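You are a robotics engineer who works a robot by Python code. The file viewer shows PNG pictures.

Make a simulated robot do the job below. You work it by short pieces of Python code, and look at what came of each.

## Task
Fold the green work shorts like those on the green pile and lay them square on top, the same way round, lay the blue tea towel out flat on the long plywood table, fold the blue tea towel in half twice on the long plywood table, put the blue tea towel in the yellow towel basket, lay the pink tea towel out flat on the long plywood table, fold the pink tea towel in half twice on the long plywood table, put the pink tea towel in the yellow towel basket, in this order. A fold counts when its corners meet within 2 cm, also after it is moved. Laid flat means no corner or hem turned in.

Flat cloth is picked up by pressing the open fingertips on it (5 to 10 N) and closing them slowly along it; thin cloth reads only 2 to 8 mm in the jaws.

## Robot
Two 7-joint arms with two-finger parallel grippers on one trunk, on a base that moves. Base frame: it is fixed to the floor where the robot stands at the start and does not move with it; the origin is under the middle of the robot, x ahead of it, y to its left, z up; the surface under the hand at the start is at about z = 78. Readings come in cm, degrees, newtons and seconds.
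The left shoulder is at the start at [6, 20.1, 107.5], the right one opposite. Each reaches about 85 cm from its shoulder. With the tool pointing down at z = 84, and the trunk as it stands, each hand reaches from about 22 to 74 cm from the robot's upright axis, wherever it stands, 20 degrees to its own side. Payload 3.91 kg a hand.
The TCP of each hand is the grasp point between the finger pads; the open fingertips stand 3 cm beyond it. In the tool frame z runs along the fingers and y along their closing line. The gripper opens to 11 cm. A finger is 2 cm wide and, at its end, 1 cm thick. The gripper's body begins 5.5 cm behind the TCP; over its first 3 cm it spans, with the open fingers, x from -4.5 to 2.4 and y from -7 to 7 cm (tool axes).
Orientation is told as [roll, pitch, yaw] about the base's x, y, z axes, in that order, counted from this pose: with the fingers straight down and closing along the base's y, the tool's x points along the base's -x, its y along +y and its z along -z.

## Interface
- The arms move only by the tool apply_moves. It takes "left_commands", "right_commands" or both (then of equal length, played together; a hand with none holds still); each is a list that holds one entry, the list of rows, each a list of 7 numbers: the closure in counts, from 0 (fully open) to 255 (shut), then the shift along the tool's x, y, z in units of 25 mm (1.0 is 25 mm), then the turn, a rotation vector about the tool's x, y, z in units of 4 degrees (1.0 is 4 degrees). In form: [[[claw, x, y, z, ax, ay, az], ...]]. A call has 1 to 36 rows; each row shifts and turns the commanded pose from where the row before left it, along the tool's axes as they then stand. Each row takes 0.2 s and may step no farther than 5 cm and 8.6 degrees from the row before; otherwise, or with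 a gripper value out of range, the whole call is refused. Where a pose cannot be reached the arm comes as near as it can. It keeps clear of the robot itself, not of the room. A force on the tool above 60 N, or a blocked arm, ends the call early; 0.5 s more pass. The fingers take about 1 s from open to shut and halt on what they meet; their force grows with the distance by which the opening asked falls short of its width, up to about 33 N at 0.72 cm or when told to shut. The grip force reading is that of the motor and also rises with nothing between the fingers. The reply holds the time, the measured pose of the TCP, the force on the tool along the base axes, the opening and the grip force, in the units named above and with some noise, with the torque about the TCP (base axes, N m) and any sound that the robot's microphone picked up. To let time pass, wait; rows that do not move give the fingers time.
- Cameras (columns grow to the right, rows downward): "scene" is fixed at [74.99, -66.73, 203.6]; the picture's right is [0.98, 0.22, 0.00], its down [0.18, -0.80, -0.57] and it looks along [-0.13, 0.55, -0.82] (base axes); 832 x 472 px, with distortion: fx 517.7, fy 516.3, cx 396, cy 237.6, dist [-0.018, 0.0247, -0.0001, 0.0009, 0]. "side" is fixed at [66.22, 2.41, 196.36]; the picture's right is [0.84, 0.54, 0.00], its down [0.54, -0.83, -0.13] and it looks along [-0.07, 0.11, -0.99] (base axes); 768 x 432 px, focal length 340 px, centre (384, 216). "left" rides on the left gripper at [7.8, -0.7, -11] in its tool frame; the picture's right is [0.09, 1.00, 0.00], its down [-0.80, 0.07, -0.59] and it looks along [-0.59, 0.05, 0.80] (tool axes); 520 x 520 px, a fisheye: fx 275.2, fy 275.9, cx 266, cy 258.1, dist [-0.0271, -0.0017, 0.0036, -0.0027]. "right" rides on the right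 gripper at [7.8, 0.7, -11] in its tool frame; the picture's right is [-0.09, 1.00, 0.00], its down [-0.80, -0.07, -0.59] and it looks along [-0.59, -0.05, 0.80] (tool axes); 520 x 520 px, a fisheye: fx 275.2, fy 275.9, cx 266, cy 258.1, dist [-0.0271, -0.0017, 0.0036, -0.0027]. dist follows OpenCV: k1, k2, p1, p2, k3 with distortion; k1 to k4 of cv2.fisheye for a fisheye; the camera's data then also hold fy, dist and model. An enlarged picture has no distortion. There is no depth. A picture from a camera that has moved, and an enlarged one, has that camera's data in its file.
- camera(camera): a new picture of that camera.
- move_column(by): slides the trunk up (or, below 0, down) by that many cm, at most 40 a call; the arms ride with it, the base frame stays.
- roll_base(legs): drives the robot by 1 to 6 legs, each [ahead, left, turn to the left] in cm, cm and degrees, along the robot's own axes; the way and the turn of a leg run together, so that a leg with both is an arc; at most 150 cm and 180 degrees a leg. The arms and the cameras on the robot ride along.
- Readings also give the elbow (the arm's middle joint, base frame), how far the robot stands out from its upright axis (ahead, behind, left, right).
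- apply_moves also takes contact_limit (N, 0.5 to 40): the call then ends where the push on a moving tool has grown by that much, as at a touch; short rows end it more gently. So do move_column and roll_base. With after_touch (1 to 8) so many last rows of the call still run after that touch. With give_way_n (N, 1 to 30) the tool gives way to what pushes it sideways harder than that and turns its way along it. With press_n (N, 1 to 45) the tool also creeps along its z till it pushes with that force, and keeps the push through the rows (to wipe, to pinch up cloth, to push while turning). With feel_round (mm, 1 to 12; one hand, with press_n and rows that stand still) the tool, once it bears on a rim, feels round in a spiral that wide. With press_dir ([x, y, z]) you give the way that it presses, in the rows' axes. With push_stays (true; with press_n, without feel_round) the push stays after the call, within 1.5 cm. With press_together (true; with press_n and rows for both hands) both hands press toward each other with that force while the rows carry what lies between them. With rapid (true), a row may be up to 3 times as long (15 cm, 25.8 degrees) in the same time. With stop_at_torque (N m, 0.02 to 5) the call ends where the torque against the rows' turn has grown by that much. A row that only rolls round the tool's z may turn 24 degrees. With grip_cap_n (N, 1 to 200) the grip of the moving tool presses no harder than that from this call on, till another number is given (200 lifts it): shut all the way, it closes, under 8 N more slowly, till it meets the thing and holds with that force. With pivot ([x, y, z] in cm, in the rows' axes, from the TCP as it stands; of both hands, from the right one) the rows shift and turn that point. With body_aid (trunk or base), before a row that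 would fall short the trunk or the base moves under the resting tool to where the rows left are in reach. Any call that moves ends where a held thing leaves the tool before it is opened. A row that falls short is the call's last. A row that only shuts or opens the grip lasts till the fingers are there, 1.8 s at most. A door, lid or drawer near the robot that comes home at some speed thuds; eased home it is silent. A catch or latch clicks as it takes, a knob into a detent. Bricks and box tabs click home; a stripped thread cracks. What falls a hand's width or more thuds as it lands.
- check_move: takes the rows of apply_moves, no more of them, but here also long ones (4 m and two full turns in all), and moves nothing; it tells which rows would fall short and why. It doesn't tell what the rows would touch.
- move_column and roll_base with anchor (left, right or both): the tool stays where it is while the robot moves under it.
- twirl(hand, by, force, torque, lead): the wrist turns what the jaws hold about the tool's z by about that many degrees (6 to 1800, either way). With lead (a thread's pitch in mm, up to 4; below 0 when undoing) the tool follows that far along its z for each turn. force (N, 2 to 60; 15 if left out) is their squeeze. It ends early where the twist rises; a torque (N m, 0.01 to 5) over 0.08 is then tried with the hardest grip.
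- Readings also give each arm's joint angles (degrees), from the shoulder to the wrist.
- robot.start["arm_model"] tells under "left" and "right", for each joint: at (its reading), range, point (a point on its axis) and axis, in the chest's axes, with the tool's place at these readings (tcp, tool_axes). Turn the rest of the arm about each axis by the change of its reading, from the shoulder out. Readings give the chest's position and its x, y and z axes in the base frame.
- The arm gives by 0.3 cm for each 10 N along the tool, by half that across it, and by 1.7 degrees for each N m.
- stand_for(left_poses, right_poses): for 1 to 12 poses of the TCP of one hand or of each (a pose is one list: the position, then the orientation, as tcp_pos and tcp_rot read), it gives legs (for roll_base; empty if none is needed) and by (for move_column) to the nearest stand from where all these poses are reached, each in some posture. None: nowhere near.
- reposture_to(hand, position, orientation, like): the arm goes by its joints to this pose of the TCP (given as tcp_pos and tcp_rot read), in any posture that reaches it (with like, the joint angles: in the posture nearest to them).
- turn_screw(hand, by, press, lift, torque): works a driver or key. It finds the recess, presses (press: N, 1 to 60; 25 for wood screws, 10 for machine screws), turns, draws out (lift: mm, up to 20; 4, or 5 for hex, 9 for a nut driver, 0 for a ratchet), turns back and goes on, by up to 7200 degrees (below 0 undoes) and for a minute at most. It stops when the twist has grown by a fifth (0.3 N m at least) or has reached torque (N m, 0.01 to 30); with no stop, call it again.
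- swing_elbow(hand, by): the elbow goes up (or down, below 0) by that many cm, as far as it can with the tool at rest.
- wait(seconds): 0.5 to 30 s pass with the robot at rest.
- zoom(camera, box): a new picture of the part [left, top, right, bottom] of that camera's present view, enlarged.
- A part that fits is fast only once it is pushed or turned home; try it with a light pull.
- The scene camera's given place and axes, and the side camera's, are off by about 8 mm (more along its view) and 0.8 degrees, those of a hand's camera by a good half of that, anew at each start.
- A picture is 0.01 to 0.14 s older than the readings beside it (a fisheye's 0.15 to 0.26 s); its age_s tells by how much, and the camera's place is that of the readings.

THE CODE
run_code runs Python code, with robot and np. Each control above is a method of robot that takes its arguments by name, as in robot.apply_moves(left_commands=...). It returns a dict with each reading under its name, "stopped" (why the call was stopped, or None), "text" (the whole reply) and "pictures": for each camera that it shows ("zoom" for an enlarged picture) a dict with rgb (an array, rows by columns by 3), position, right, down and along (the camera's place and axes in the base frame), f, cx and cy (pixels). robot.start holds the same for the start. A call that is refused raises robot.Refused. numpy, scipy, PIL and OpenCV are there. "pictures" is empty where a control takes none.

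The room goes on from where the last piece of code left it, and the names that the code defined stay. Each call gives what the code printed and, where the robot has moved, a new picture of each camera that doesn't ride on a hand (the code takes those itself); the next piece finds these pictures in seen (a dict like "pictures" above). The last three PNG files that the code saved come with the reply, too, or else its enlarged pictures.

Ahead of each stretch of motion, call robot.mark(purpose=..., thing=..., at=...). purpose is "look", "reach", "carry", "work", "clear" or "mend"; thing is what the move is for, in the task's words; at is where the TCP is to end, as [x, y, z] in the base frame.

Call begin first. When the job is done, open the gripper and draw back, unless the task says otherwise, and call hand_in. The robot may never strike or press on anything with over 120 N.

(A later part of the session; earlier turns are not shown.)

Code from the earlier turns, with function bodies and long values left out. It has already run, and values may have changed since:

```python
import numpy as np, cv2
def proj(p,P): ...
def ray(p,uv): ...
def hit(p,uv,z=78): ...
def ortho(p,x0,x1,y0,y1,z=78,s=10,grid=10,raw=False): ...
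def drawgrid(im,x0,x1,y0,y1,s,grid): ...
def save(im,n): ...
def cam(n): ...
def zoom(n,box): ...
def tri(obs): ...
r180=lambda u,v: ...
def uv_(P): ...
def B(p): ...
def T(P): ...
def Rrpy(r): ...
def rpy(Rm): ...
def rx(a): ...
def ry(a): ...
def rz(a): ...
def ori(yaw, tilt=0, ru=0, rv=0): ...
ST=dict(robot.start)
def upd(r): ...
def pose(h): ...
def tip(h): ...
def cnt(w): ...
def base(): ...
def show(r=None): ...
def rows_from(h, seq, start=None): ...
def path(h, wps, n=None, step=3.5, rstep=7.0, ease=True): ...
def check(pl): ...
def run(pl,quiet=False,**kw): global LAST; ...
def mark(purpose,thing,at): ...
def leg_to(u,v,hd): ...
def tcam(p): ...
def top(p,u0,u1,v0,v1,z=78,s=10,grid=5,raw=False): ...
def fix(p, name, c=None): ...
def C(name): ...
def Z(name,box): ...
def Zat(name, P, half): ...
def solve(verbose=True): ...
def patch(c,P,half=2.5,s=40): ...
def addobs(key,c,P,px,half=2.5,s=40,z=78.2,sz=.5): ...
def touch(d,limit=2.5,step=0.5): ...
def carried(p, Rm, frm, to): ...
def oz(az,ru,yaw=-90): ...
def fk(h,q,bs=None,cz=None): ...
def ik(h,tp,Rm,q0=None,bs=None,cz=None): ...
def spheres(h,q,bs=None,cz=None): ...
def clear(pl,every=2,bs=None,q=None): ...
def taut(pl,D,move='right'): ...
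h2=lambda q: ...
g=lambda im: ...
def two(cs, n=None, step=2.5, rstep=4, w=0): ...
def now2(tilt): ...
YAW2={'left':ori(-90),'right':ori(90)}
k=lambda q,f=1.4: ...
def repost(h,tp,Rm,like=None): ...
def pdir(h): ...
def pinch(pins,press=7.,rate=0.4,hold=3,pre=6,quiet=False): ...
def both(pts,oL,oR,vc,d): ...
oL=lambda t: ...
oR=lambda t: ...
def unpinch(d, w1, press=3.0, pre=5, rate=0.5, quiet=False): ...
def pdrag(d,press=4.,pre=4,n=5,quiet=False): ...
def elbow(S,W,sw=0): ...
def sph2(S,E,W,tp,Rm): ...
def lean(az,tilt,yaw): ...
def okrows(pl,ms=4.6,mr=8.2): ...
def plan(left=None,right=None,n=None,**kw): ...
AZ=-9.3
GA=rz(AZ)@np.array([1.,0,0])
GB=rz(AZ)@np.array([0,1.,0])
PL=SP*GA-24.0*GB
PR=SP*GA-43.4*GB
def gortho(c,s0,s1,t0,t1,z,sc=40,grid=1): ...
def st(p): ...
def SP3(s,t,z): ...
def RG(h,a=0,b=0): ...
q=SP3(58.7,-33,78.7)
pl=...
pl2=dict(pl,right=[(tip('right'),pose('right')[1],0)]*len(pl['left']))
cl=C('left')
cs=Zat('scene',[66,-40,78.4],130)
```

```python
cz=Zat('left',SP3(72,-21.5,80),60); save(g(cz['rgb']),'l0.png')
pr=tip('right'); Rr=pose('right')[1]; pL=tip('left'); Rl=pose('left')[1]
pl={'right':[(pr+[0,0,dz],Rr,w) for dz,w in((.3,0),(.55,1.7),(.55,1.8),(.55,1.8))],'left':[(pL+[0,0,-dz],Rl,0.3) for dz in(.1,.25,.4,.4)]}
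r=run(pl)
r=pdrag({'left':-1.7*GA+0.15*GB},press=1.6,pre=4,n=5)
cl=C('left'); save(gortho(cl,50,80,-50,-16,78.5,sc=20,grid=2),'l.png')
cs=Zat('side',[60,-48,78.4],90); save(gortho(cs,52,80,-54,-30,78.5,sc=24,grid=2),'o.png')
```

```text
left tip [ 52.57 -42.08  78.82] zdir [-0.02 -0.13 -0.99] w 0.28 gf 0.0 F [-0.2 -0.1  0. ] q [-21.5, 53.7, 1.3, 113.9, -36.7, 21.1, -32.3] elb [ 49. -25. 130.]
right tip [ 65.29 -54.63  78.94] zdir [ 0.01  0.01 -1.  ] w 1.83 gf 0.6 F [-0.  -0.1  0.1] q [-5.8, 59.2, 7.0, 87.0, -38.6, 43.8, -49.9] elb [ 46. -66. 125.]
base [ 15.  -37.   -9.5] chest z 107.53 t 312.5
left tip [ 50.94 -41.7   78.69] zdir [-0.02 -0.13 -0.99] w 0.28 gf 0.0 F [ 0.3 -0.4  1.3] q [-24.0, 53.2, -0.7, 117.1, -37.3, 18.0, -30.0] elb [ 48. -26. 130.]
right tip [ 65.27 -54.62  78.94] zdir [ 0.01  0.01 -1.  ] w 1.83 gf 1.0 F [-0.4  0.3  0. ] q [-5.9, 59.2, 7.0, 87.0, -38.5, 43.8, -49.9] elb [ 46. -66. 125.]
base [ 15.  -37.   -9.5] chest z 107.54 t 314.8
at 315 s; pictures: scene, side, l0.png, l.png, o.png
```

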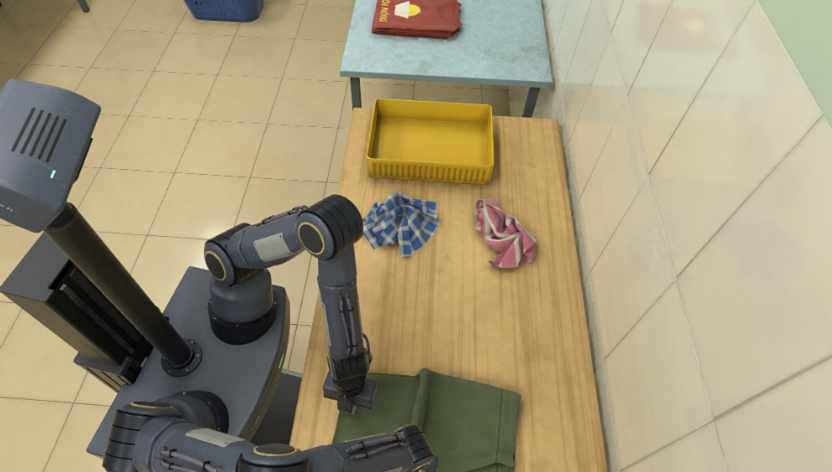

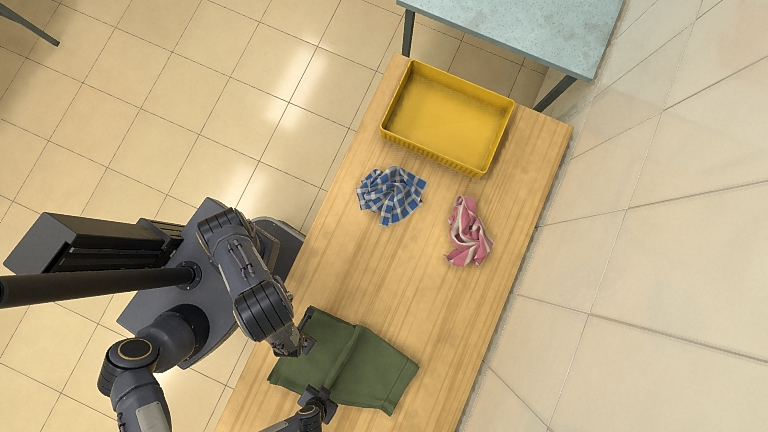

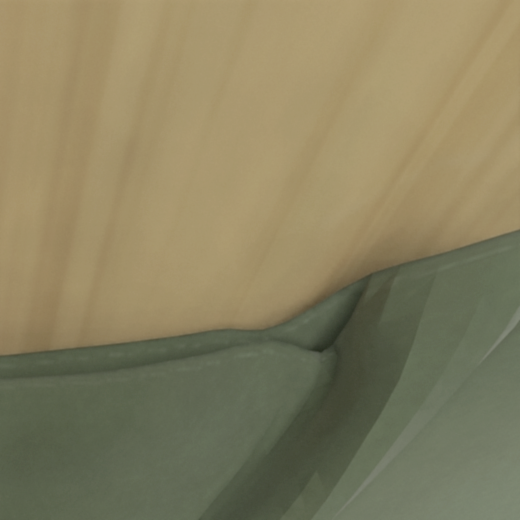

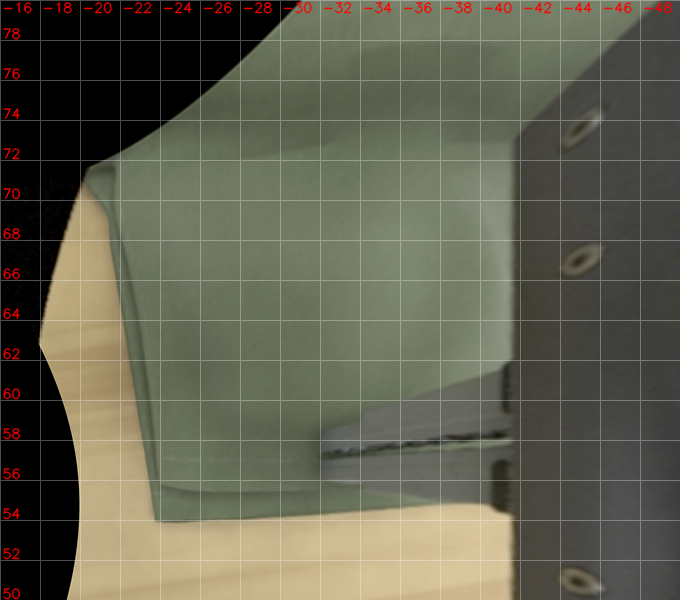

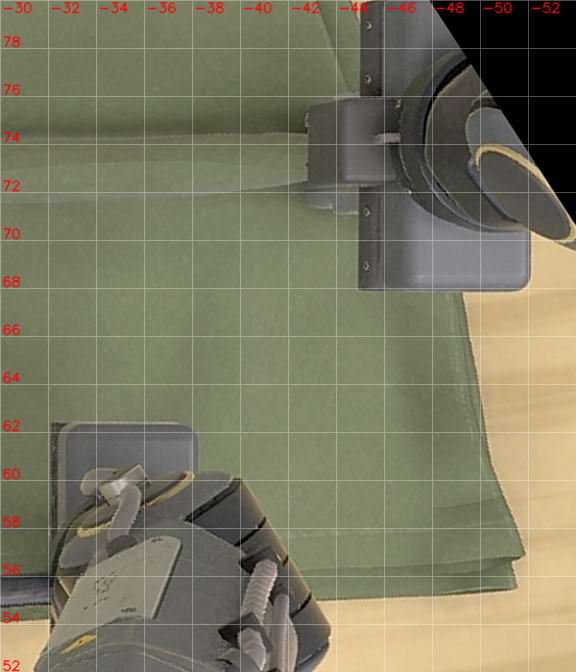

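```python
q=SP3(56.45,-33,78.45)
mark('mend','green work shorts: square the hems',q)
pl=plan(left=[(SP3(56.9,-33,79.7),RG('left',1,-7),1.0),(SP3(56.45,-33,79.7),RG('left',4,-3),4.6),(SP3(56.45,-33,78.8),RG('left',5,-1.5),4.6)],n=9)
pl2=dict(pl,right=[(tip('right'),pose('right')[1],0)]*len(pl['left'])); clear(pl2,4)
r=run(pl); m0=T(ST['left_moment']); print('moment',m0)
cl=C('left'); save(gortho(cl,50,66,-42,-20,78.3,sc=32,grid=1),'l.png')
cz=Zat('left',q,70); save(g(cz['rgb']),'l2.png')
```

```text
row, arm-arm gap, ik err [(0, 7.8, 0.0), (4, 7.7, 0.0), (8, 7.5, 0.0)]
{'left': array([-38.,  55., -10., 118., -39.,  16., -21.]), 'right': array([ -6.,  60.,   7.,  85., -38.,  45., -51.])}
left tip [ 50.39 -41.63  78.73] zdir [ 0.08 -0.04 -1.  ] w 4.59 gf 0.0 F [-0.3  0.1 -0.3] q [-38.3, 54.9, -10.3, 119.0, -39.2, 15.4, -20.1] elb [ 44. -31. 132.]
right tip [ 65.28 -54.63  78.94] zdir [ 0.01  0.01 -1.  ] w 1.83 gf 1.0 F [-0.4  0.3  0.1] q [-5.8, 59.2, 7.0, 86.9, -38.5, 43.8, -49.9] elb [ 46. -66. 125.]
base [ 15.  -37.   -9.5] chest z 107.54 t 317.0
moment [-0.00464131 -0.0296388   0.        ]
at 317 s; pictures: scene, side, l.png, l2.png
```

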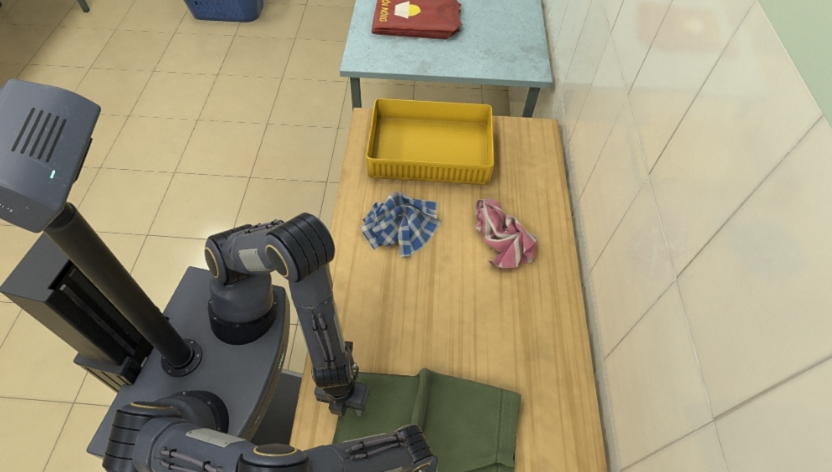

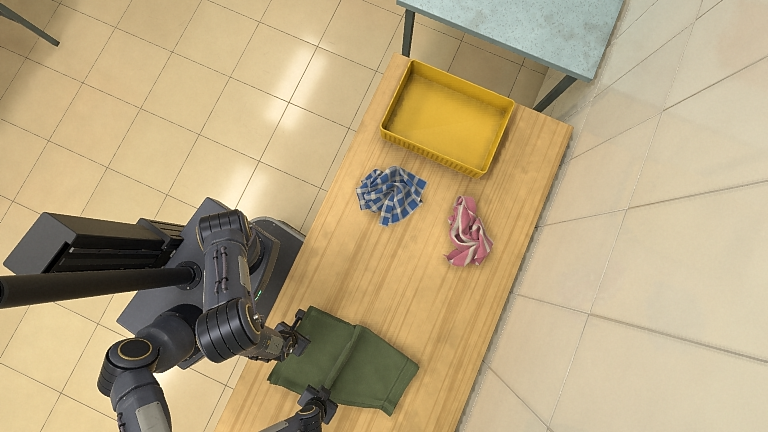

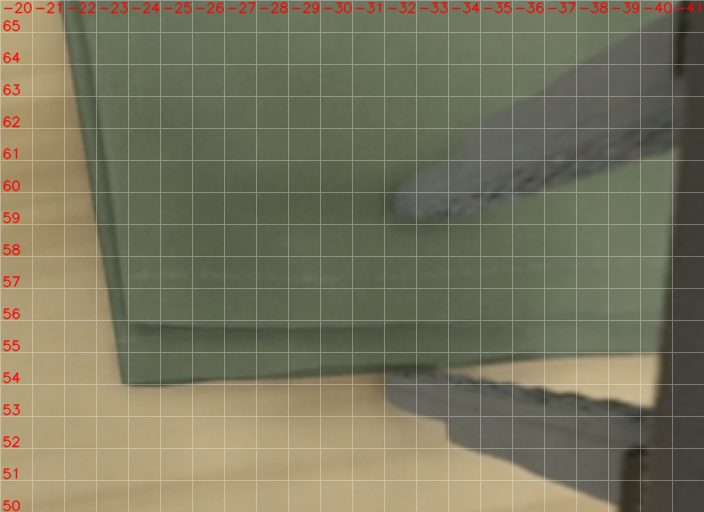

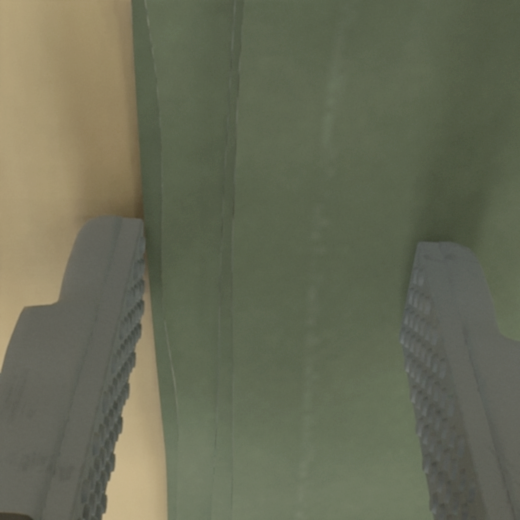

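```python
p=tip('left'); p[2]=78.55; s0=p@GA; t0=p@GB
seq=[(p,RG('left',4.6,-1.5),4.6)]*3
ws=[4.2,3.8,3.4,3.4,3.4]; sh=[0,.2,.4,.6,.6]
for w,d in zip(ws,sh): seq.append((p-d*GA,RG('left',4.6+d*2.2,-1.5),w))
r=run({'left':seq},press_n=2.2,press_dir=[float(x) for x in pdir('left')]); print('moment',T(ST['left_moment']))
cl=C('left'); save(gortho(cl,50,66,-42,-20,78.3,sc=32,grid=1),'l.png')
cz=Zat('left',q,70); save(g(cz['rgb']),'l2.png')
```

```text
left tip [ 49.8  -41.58  78.4 ] zdir [ 0.1  -0.04 -0.99] w 3.32 gf 0.1 F [ 0.9 -0.6  2.3] q [-42.0, 56.0, -13.0, 120.3, -39.6, 12.9, -17.5] elb [ 43. -33. 132.]
right tip [ 65.27 -54.63  78.95] zdir [ 0.01  0.01 -1.  ] w 1.83 gf 0.6 F [-0.3  0.1  0.2] q [-5.8, 59.2, 7.0, 86.9, -38.5, 43.8, -49.9] elb [ 46. -66. 125.]
base [ 15.  -37.   -9.5] chest z 107.54 t 319.2
moment [ 0.05308918 -0.04880102 -0.01      ]
at 319 s; pictures: scene, side, l.png, l2.png
```

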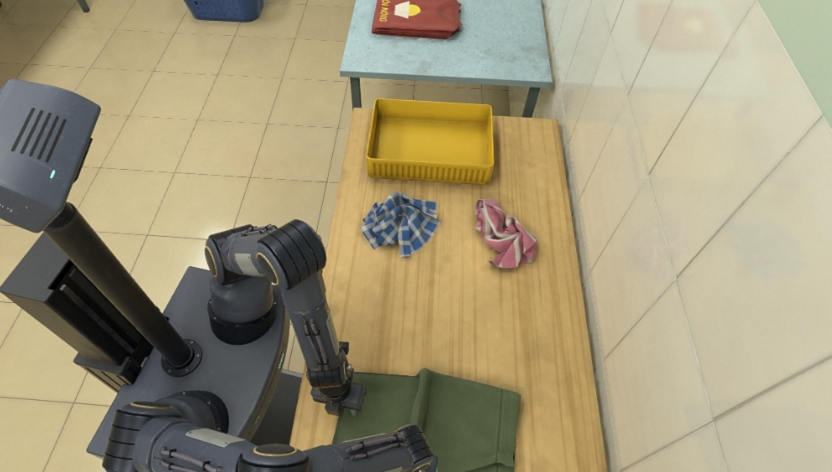

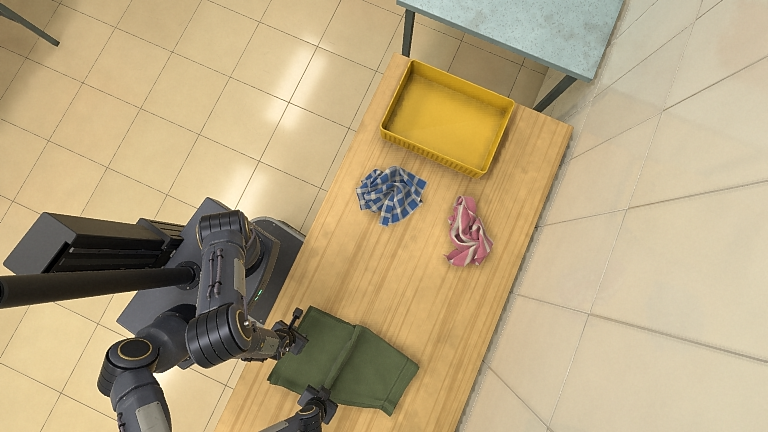

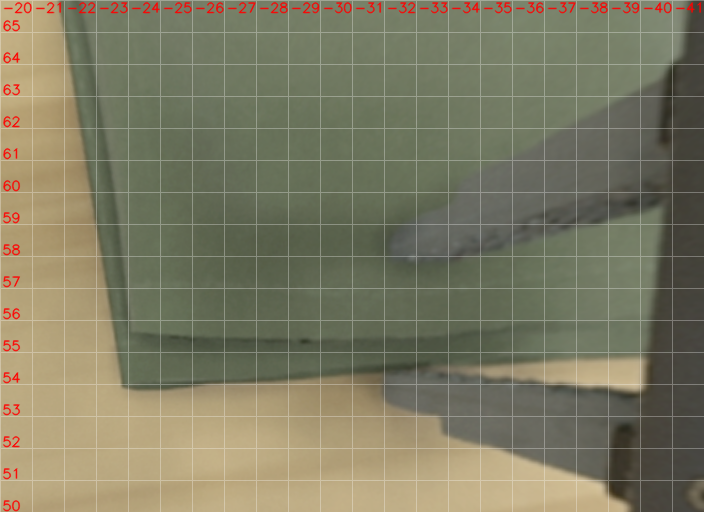

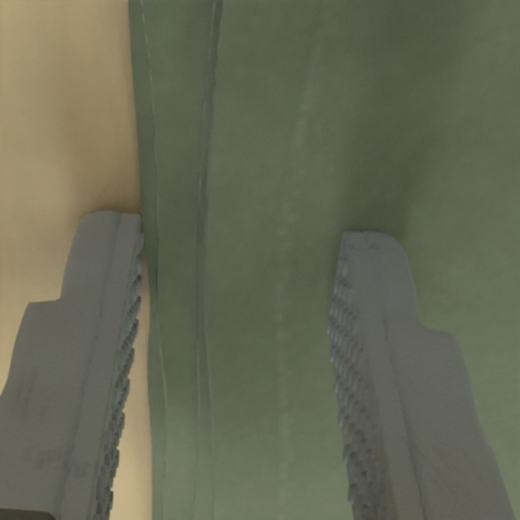

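```python
p=tip('left')
seq=[]
for i,f in enumerate([0,.25,.5,.75,1,1]):
    fw=min((i+1)/4,1)
    seq.append((p+1.0*f*GA,RG('left',5.8+1.7*f,-1.5),3.4-1.25*fw))
r=run({'left':seq},press_n=2.2,press_dir=[float(x) for x in pdir('left')]); print('moment',T(ST['left_moment']))
cl=C('left'); save(gortho(cl,50,76,-42,-18,78.3,sc=28,grid=1),'l.png')
cz=Zat('left',q,70); save(g(cz['rgb']),'l2.png')
cs=Zat('side',[60,-48,78.4],90); save(gortho(cs,52,80,-54,-30,78.5,sc=24,grid=2),'o.png')
```

```text
left tip [ 50.77 -41.73  78.41] zdir [ 0.13 -0.05 -0.99] w 2.01 gf 1.1 F [-1.3 -0.1  1.2] q [-43.6, 56.5, -15.2, 120.0, -40.4, 11.0, -16.9] elb [ 43. -33. 132.]
right tip [ 65.28 -54.63  78.94] zdir [ 0.01  0.01 -1.  ] w 1.83 gf 0.6 F [-0.2  0.1  0. ] q [-5.8, 59.2, 7.0, 86.9, -38.5, 43.8, -49.9] elb [ 46. -66. 125.]
base [ 15.  -37.   -9.5] chest z 107.54 t 320.7
moment [ 0.05463628 -0.03892142  0.01      ]
at 321 s; pictures: scene, side, l.png, l2.png, o.png
```

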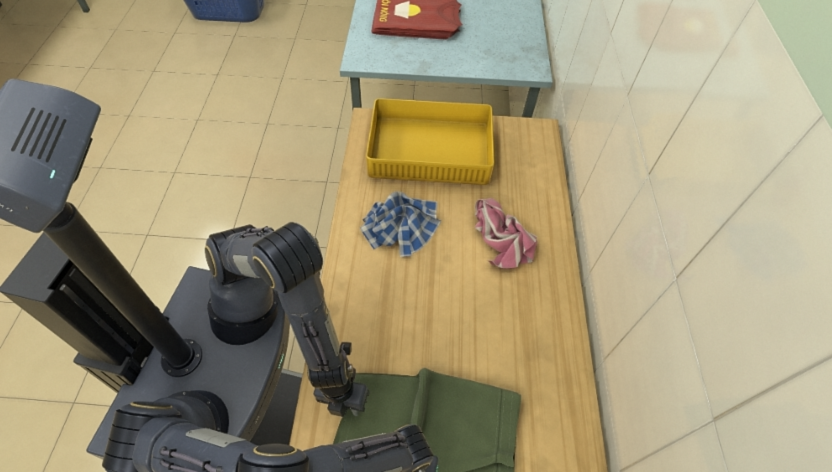

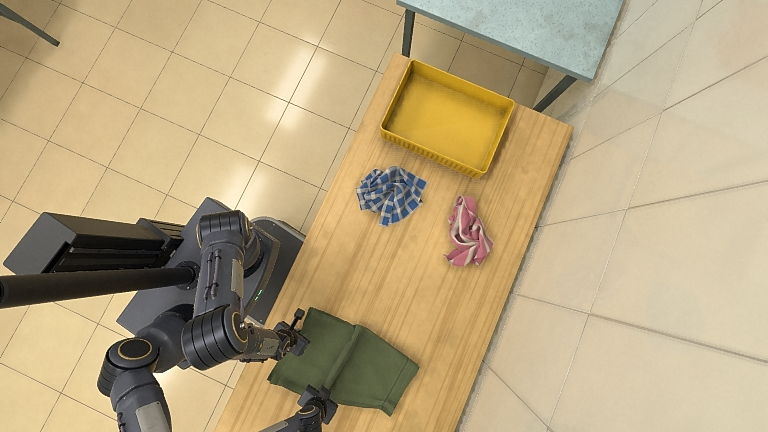

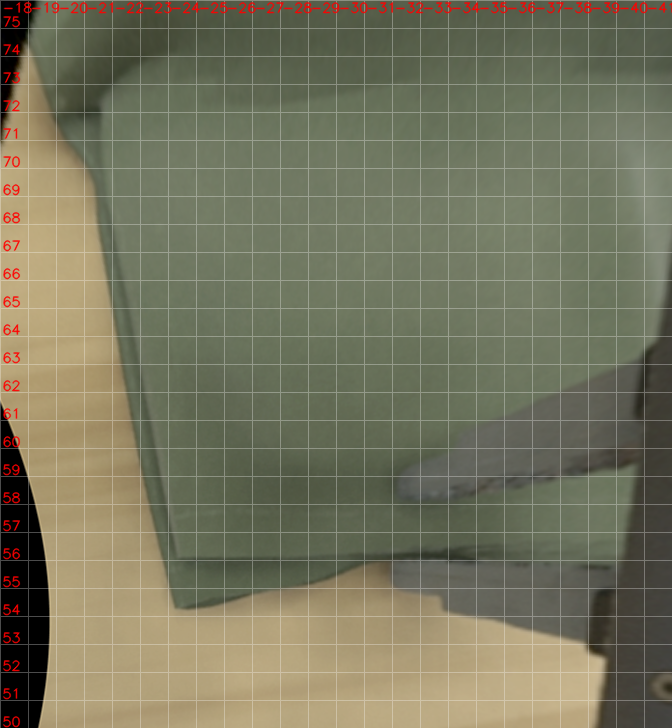

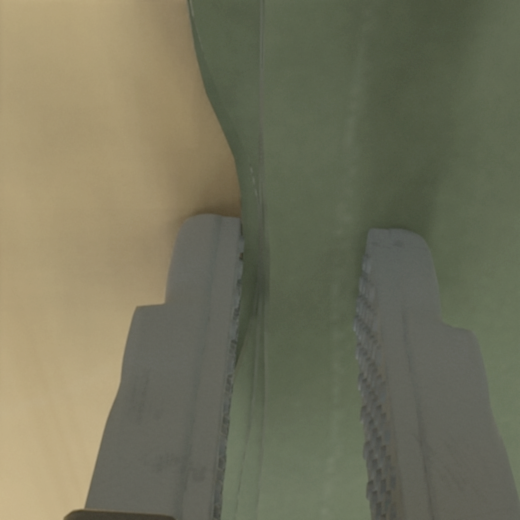

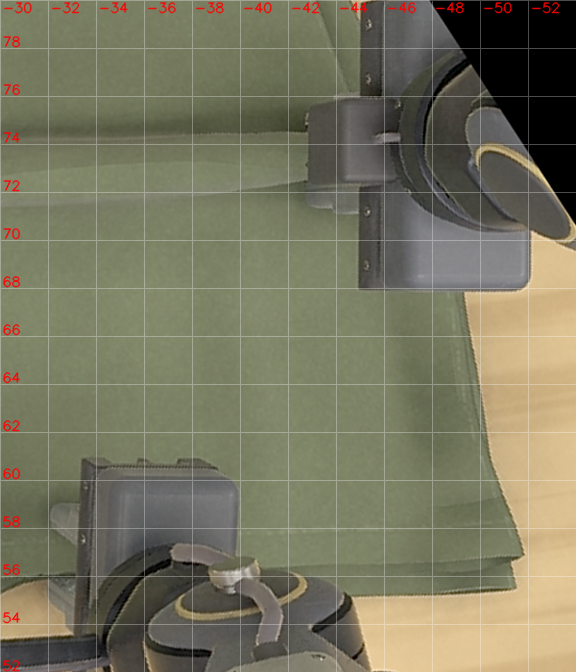

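```python
cr=Zat('right',PR-2.0*GB+[0,0,80],70); save(g(cr['rgb']),'r.png')
cs=Zat('side',SP3(72.5,-21,79.5),22); save(g(cs['rgb']),'s.png')
cl=Zat('left',SP3(71.5,-21.5,79.5),45); save(g(cl['rgb']),'l.png')
```

```text
at 321 s; pictures: r.png, s.png, l.png
```

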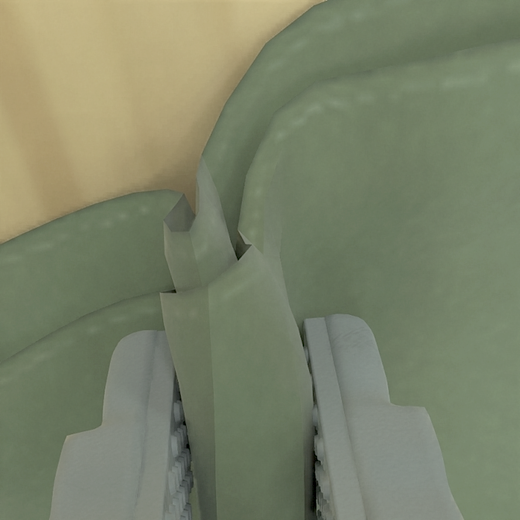

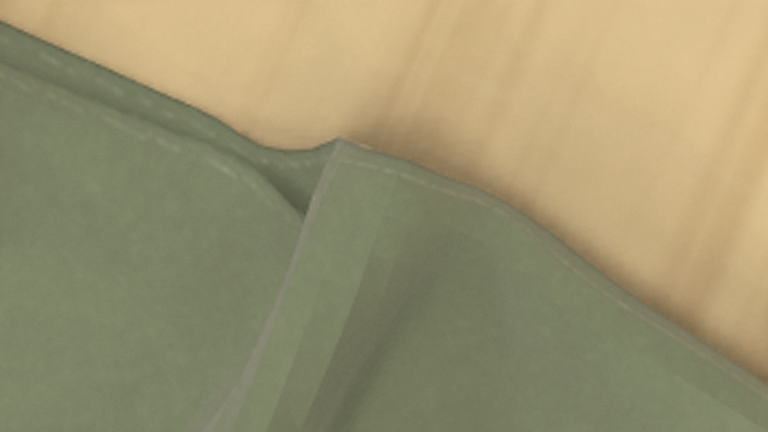

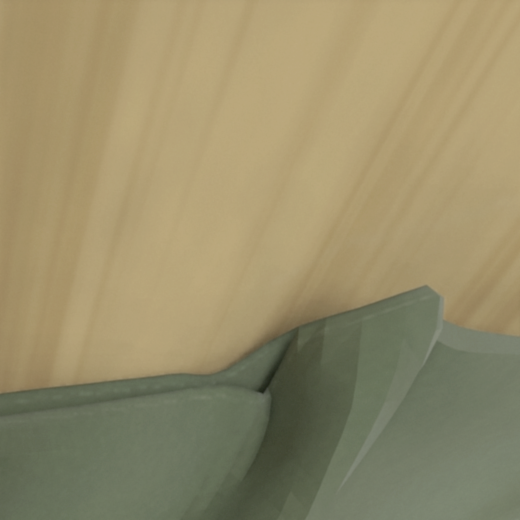

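```python
for ru in (0,-12,-25):
    pl=plan(left=[(SP3(56.8,-33.5,80.2),RG('left',6,-3),2.8),(SP3(57.4,-46,80.6),RG('left',3,ru),3.0),(SP3(57.4,-48.5,79.0),RG('left',3,ru),3.0)],step=2.5)
    pl2=dict(pl,right=[(tip('right'),pose('right')[1],0)]*len(pl['left'])); print(ru,check(pl)['text'][:150]); clear(pl2,3)
```

```text
9 rows: every row is in reach
0 every row is in reach
row, arm-arm gap, ik err [(0, 7.5, 0.0), (3, 3.6, 0.0), (6, 1.6, 0.0), (8, 2.5, 0.0)]
{'left': array([-45.,  68.,   1.,  91., -29.,  37., -19.]), 'right': array([ -5.,  60.,   7.,  85., -38.,  45., -51.])}
9 rows: every row is in reach
-12 every row is in reach
row, arm-arm gap, ik err [(0, 7.5, 0.0), (3, 4.2, 0.0), (6, 1.0, 0.0), (8, 1.3, 0.0)]
{'left': array([-38.,  65.,   4.,  99., -31.,  22., -21.]), 'right': array([ -5.,  60.,   7.,  85., -38.,  45., -51.])}
9 rows: every row is in reach
-25 every row is in reach
row, arm-arm gap, ik err [(0, 7.5, 0.0), (3, 4.9, 0.0), (6, 0.9, 0.0), (8, 0.7, 0.0)]
{'left': array([-28.,  63.,   8., 106., -36.,   7., -24.]), 'right': array([ -5.,  60.,   7.,  85., -38.,  45., -51.])}
at 321 s; pictures: scene, side
```

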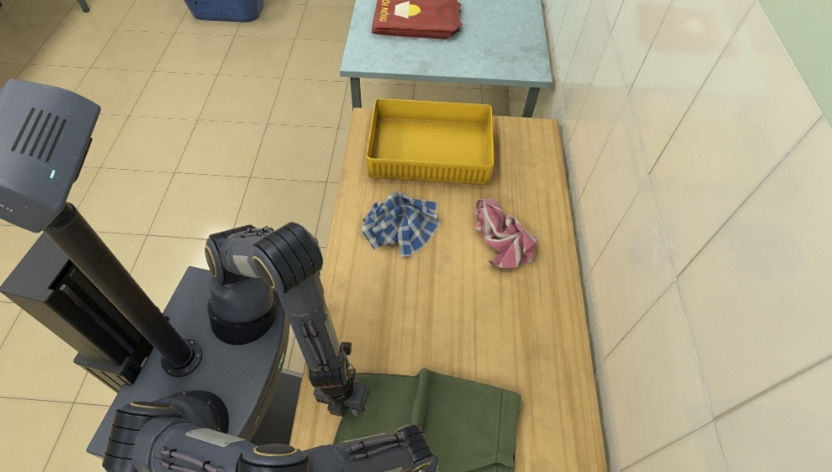

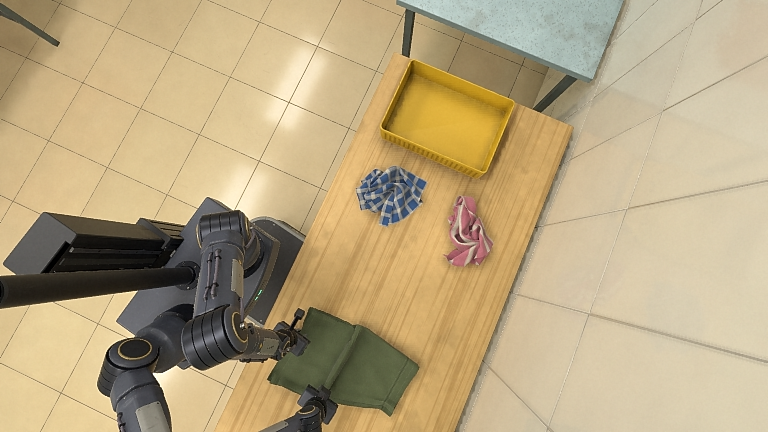

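```python
mark('mend','green work shorts: square the hem corners',SP3(57.4,-48.5,78.5))
pl=plan(left=[(SP3(56.6,-33,79.6),RG('left',7,-1),2.6),(SP3(56.5,-29,80.6),RG('left',4,0),3.0),(SP3(56.55,-25.5,80.0),RG('left',3,0),3.0),(SP3(56.55,-25.5,79.0),RG('left',3,0),3.0)],
        right=[(SP3(73.2,-43.4,79.5),RG('right',0),3.0),(SP3(72.8,-43.8,83.6),RG('right',0),3.2),(SP3(66,-46.5,84),RG('right',1),3.0),(SP3(58,-48.4,81.5),RG('right',3),3.0),(SP3(57.4,-48.5,79.0),RG('right',3),3.0)],step=2.3)
print(len(pl['left']),check(pl)['text'][:150]); clear(pl,3)
r=run(pl)
cl=C('left'); save(gortho(cl,50,76,-36,-16,78.3,sc=28,grid=1),'l.png')
cr=C('right'); save(gortho(cr,50,76,-56,-36,78.3,sc=28,grid=1),'r.png')
cs=Zat('scene',[66,-40,78.4],130); save(gortho(cs,52,100,-50,-16,78.5,sc=18,grid=2),'o2.png')
M0={h:T(ST[h+'_moment']) for h in('left','right')}; F0={h:T(ST[h+'_wrist_force']) for h in('left','right')}
```

```text
13 rows: every row is in reach
13 every row is in reach
row, arm-arm gap, ik err [(0, 7.6, 0.0), (3, 8.6, 0.0), (6, 9.5, 0.0), (9, 10.7, 0.0), (12, 11.0, 0.0)]
{'left': array([-28.,  50., -12., 123., -42.,  16., -29.]), 'right': array([-15.,  46.,  -9., 124., -53.,  17., -31.])}
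left tip [ 51.65 -34.26  78.91] zdir [ 0.05 -0.01 -1.  ] w 3.01 gf 0.0 F [-0.5  0.4 -0.3] q [-28.4, 49.6, -12.4, 124.0, -42.9, 14.9, -28.3] elb [ 46. -26. 132.]
right tip [ 48.74 -57.14  79.02] zdir [ 0.05 -0.01 -1.  ] w 2.94 gf 0.0 F [ 0.2 -0.   0.2] q [-15.6, 45.1, -9.2, 125.5, -55.1, 17.1, -27.5] elb [ 40. -64. 132.]
base [ 15.  -37.   -9.5] chest z 107.54 t 324.0
at 324 s; pictures: scene, side, l.png, r.png, o2.png
```

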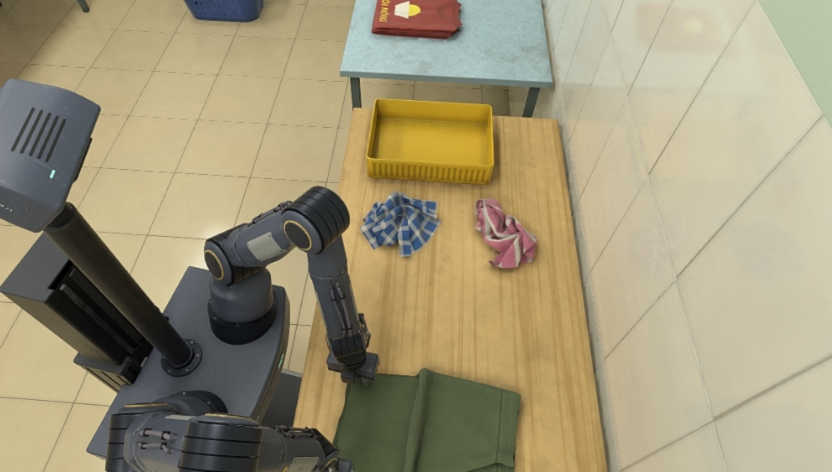

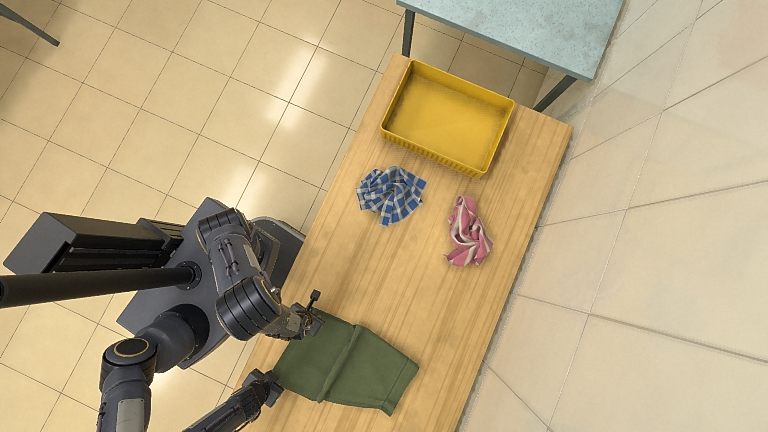

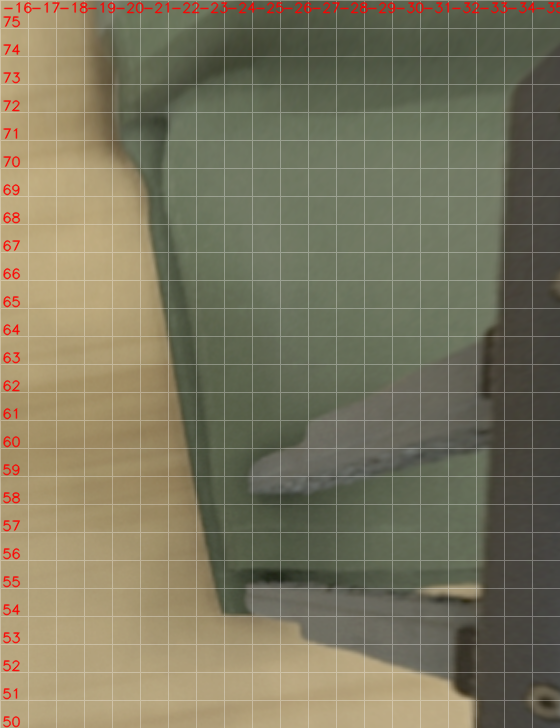

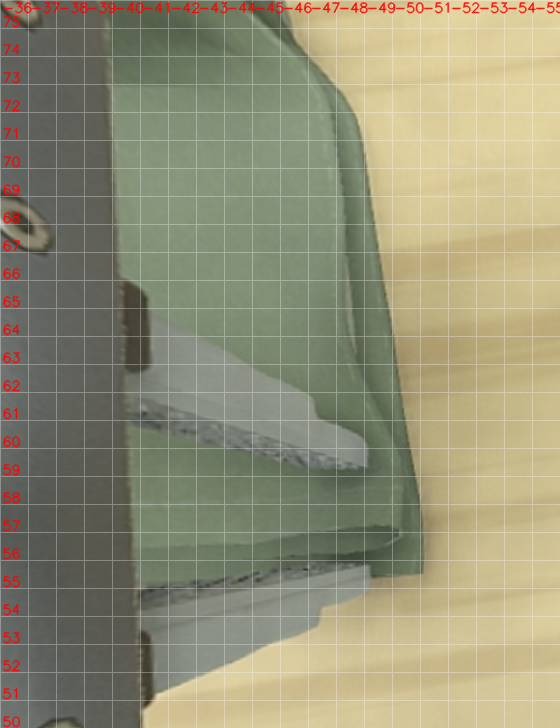

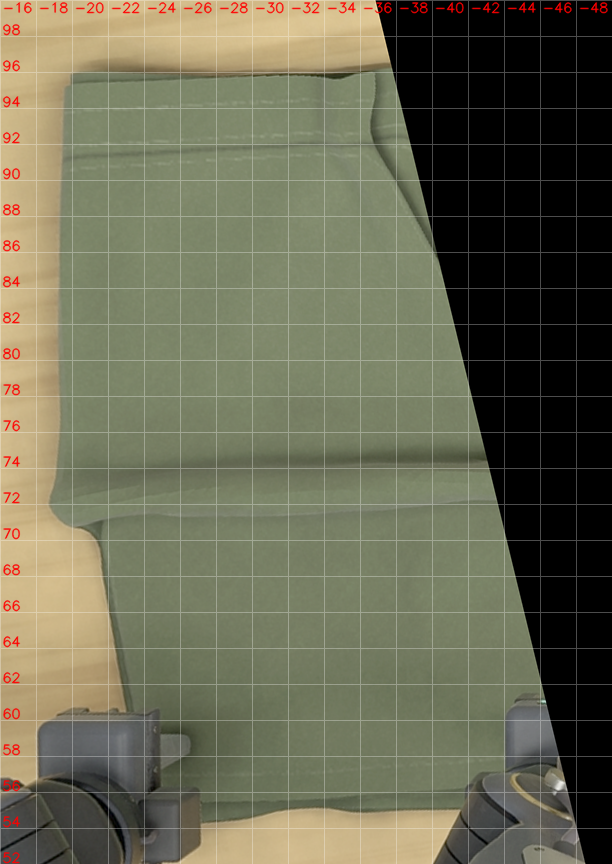

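```python
pl={}
for h,ds in(('left',-0.45),('right',0.0)):
    p=tip(h)+ds*GA; p0=p.copy(); p[2]=78.6
    seq=[(p0,RG(h,3),3.0)]+[(p,RG(h,3),3.0)]*4
    for w,d in zip([2.65,2.3,1.95,1.95,1.95],[0,.17,.35,.52,.52]): seq.append((p-d*GA,RG(h,3+d*2),w))
    pl[h]=seq
r=run(pl,press_n=4.,press_dir=[0,0,1])
for h in('left','right'): print(h,np.round(T(ST[h+'_moment'])-M0[h],3),np.round(T(ST[h+'_wrist_force'])-F0[h],1),st(tip(h)))
cl=C('left'); save(gortho(cl,50,76,-36,-16,78.3,sc=28,grid=1),'l.png')
cr=C('right'); save(gortho(cr,50,76,-56,-36,78.3,sc=28,grid=1),'r.png')
cs=Zat('scene',[66,-40,78.4],130); save(gortho(cs,52,100,-50,-16,78.5,sc=18,grid=2),'o2.png')
```

```text
left tip [ 50.82 -34.2   78.42] zdir [ 0.07 -0.01 -1.  ] w 1.89 gf 0.9 F [ 1.3 -0.2  4.4] q [-33.6, 51.4, -16.9, 126.1, -43.8, 10.4, -24.5] elb [ 45. -28. 132.]
right tip [ 48.34 -57.09  78.44] zdir [ 0.08 -0.01 -1.  ] w 1.86 gf 1.2 F [ 1.5 -0.1  5.5] q [-20.4, 46.7, -15.1, 127.4, -58.9, 10.9, -23.0] elb [ 41. -62. 132.]
base [ 15.  -37.   -9.5] chest z 107.54 t 326.8
left [ 0.046 -0.027  0.01 ] [ 1.8 -0.6  4.7] [ 55.68 -25.53  78.42]
right [-0.049 -0.053 -0.02 ] [ 1.3 -0.1  5.3] [ 56.94 -48.53  78.44]
at 327 s; pictures: scene, side, l.png, r.png, o2.png
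```

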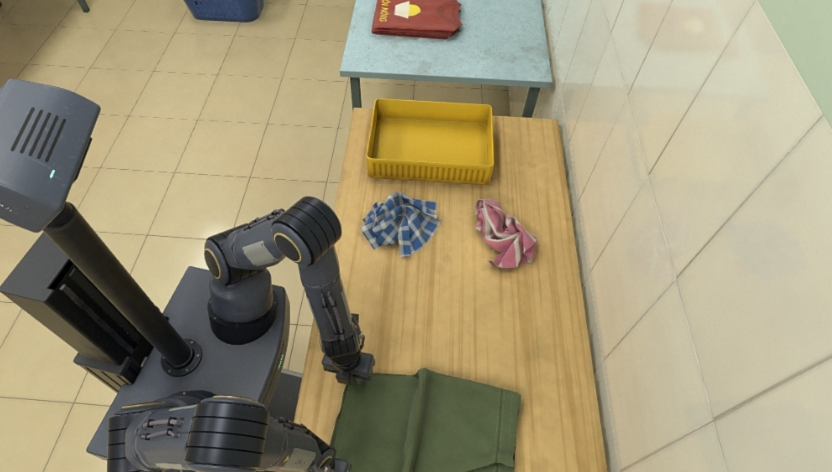

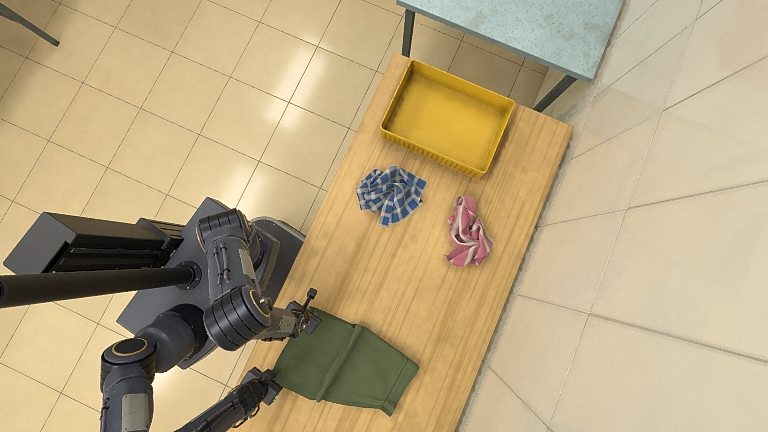

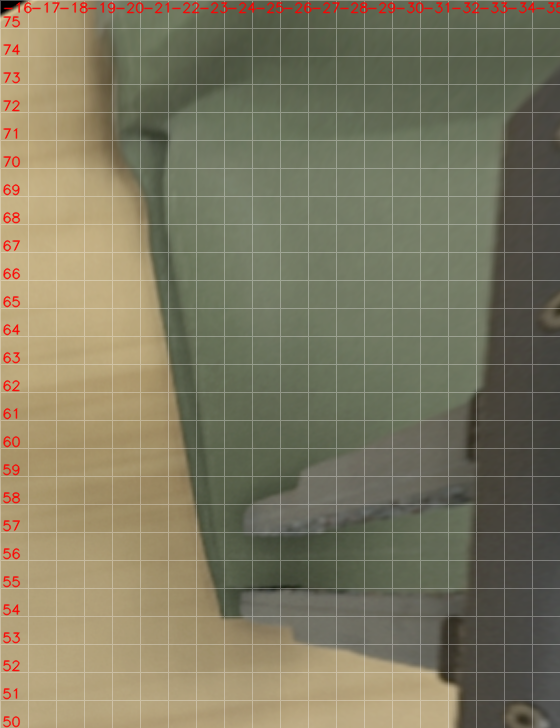

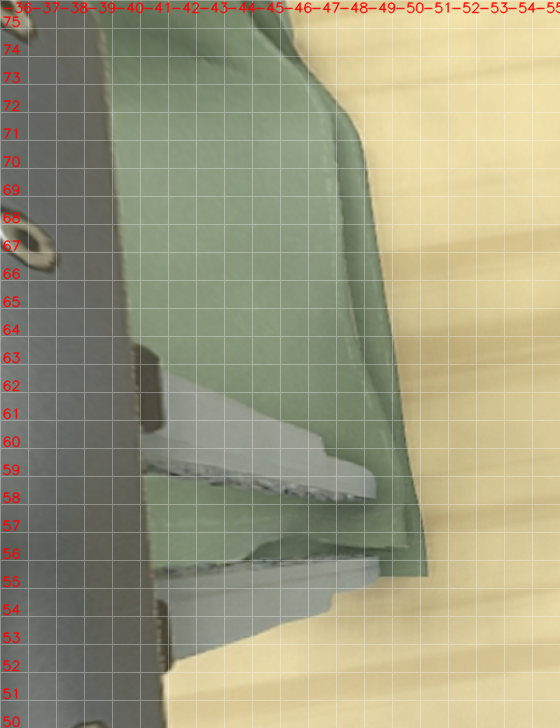

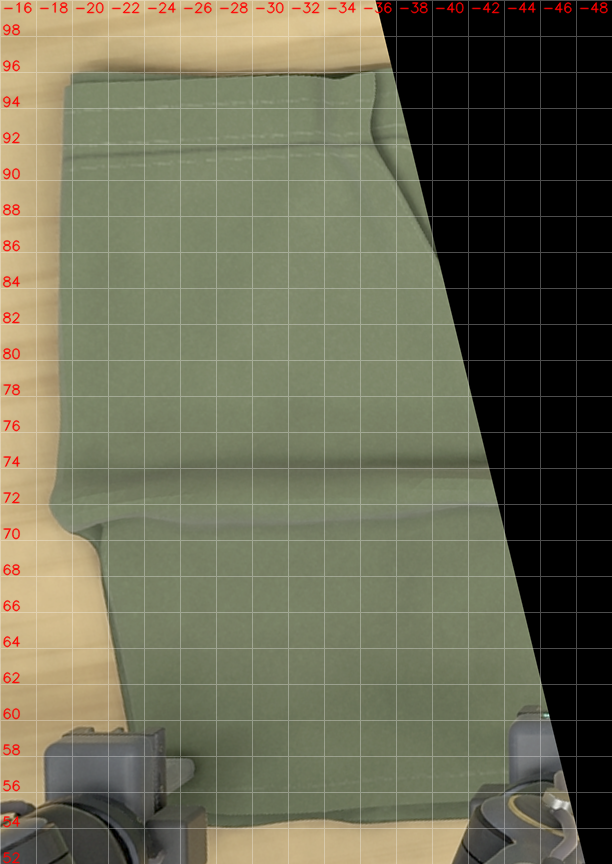

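```python
r=pdrag({'left':1.5*GA,'right':0.8*GA},press=4.,pre=1,n=4)
cl=C('left'); save(gortho(cl,50,76,-36,-16,78.3,sc=28,grid=1),'l.png')
cs=Zat('side',[68,-44,78.4],110); save(gortho(cs,52,100,-52,-16,78.5,sc=18,grid=2),'o.png')
cs=Zat('scene',[66,-40,78.4],130); save(gortho(cs,52,100,-50,-16,78.5,sc=18,grid=2),'o2.png')
```

```text
left tip [ 52.12 -34.33  78.42] zdir [ 0.07 -0.01 -1.  ] w 1.89 gf 0.3 F [-1.   0.5  4.8] q [-30.4, 51.2, -14.5, 123.5, -43.6, 13.3, -26.7] elb [ 46. -27. 132.]
right tip [ 48.99 -57.19  78.45] zdir [ 0.07 -0.01 -1.  ] w 1.83 gf 0.8 F [-1.1  0.2  3.1] q [-18.0, 46.5, -12.6, 125.9, -57.7, 13.1, -25.0] elb [ 41. -63. 132.]
base [ 15.  -37.   -9.5] chest z 107.54 t 328.3
at 328 s; pictures: scene, side, l.png, o.png, o2.png
```

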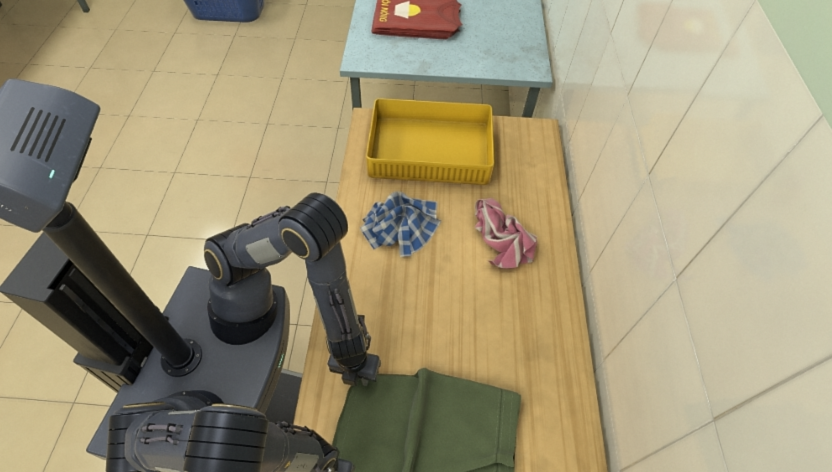

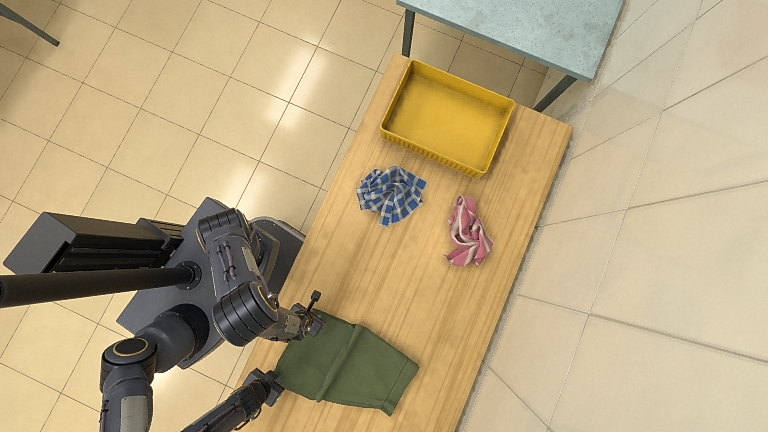

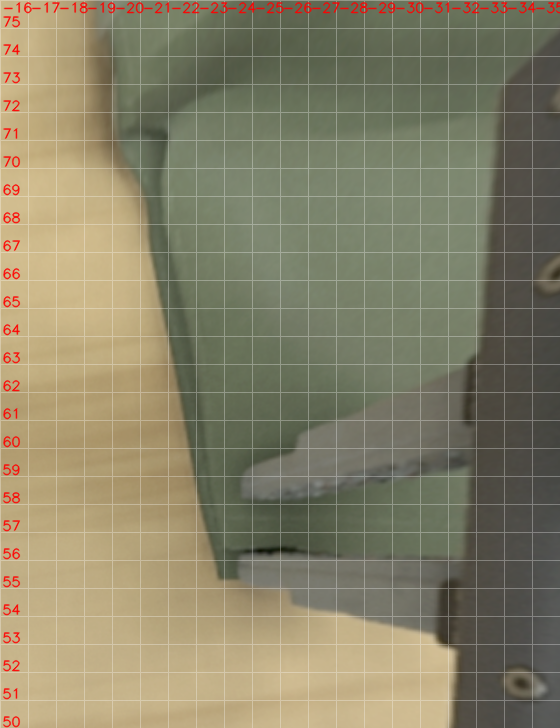

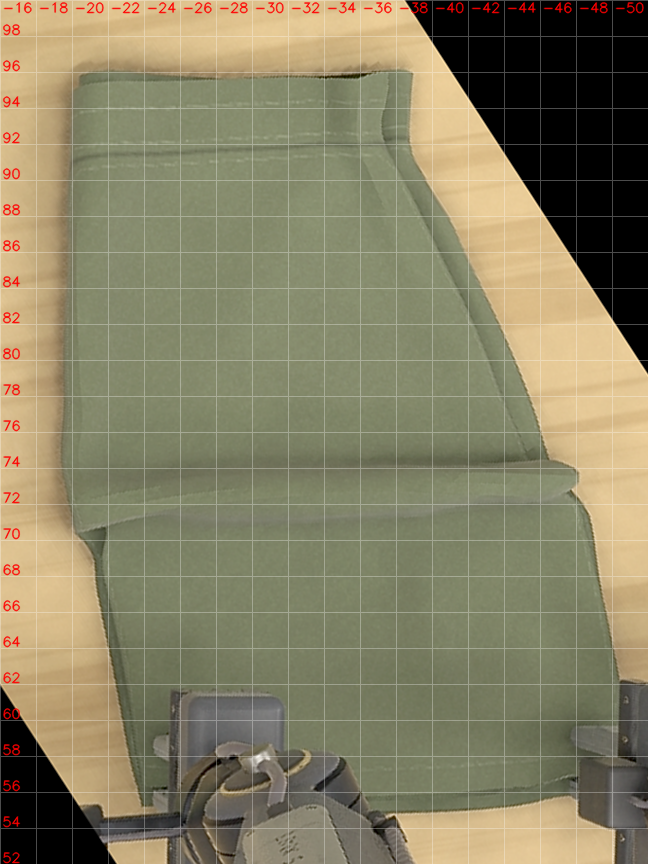

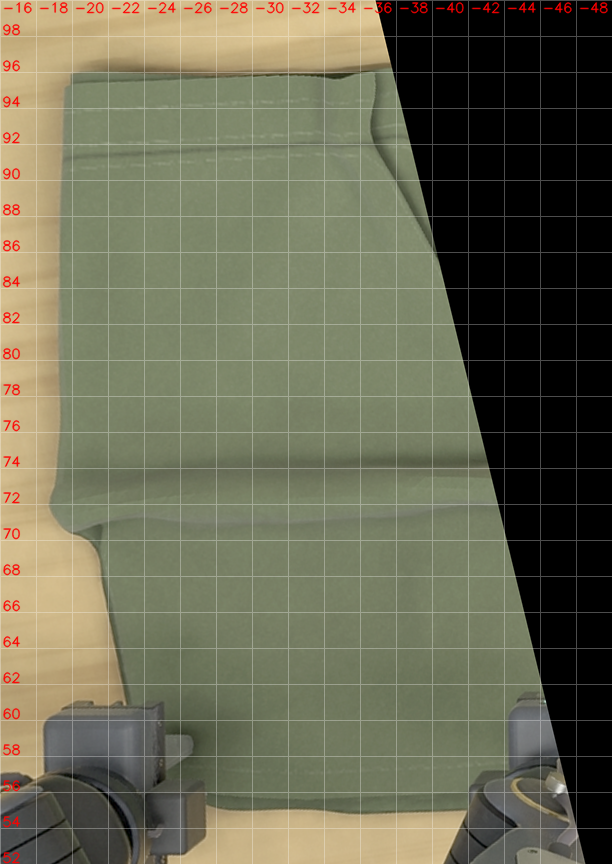

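```python
mark('reach','green work shorts: ridge on the cross-fold line',SP3(73.0,-43.9,78.6))
a=st(tip('left')); b=st(tip('right'))
pl=plan(left=[(SP3(a[0],a[1],80.5),RG('left',3),2.2),(SP3(65,-23,84.3),RG('left',1),3.8),(SP3(71.5,-21.1,84.3),RG('left',0),4.8),(SP3(72.1,-21.0,82.8),RG('left',0),4.8)],
        right=[(SP3(b[0],b[1],80.5),RG('right',3),2.2),(SP3(66,-46,84.3),RG('right',1),3.4),(SP3(72.4,-44,84.3),RG('right',0),4.2),(SP3(73.0,-43.9,82.8),RG('right',0),4.2)],step=2.5)
r=run(pl)
cl=C('left'); save(gortho(cl,50,84,-36,-14,78.4,sc=22,grid=1),'l.png')
cr=C('right'); save(gortho(cr,50,84,-56,-36,78.4,sc=22,grid=1),'r.png')
cz=Zat('left',SP3(72,-20.5,80),60); cz2=Zat('right',SP3(73,-46,80),60); save(np.hstack([g(cz['rgb']),g(cz2['rgb'])]),'z.png')
```

```text
left tip [ 67.82 -32.46  82.79] zdir [ 0.01 -0.01 -1.  ] w 4.68 gf 0.1 F [-0.8  0.1 -0.4] q [-6.0, 50.6, 2.6, 92.3, -32.1, 44.0, -57.8] elb [ 51. -18. 129.]
right tip [ 65.02 -55.13  82.69] zdir [-0. -0. -1.] w 4.22 gf 0.0 F [-0.1  0.  -0.1] q [-6.0, 54.5, 8.5, 87.7, -36.9, 48.6, -51.5] elb [ 44. -66. 127.]
base [ 15.  -37.   -9.5] chest z 107.54 t 331.2
at 331 s; pictures: scene, side, l.png, r.png, z.png
```

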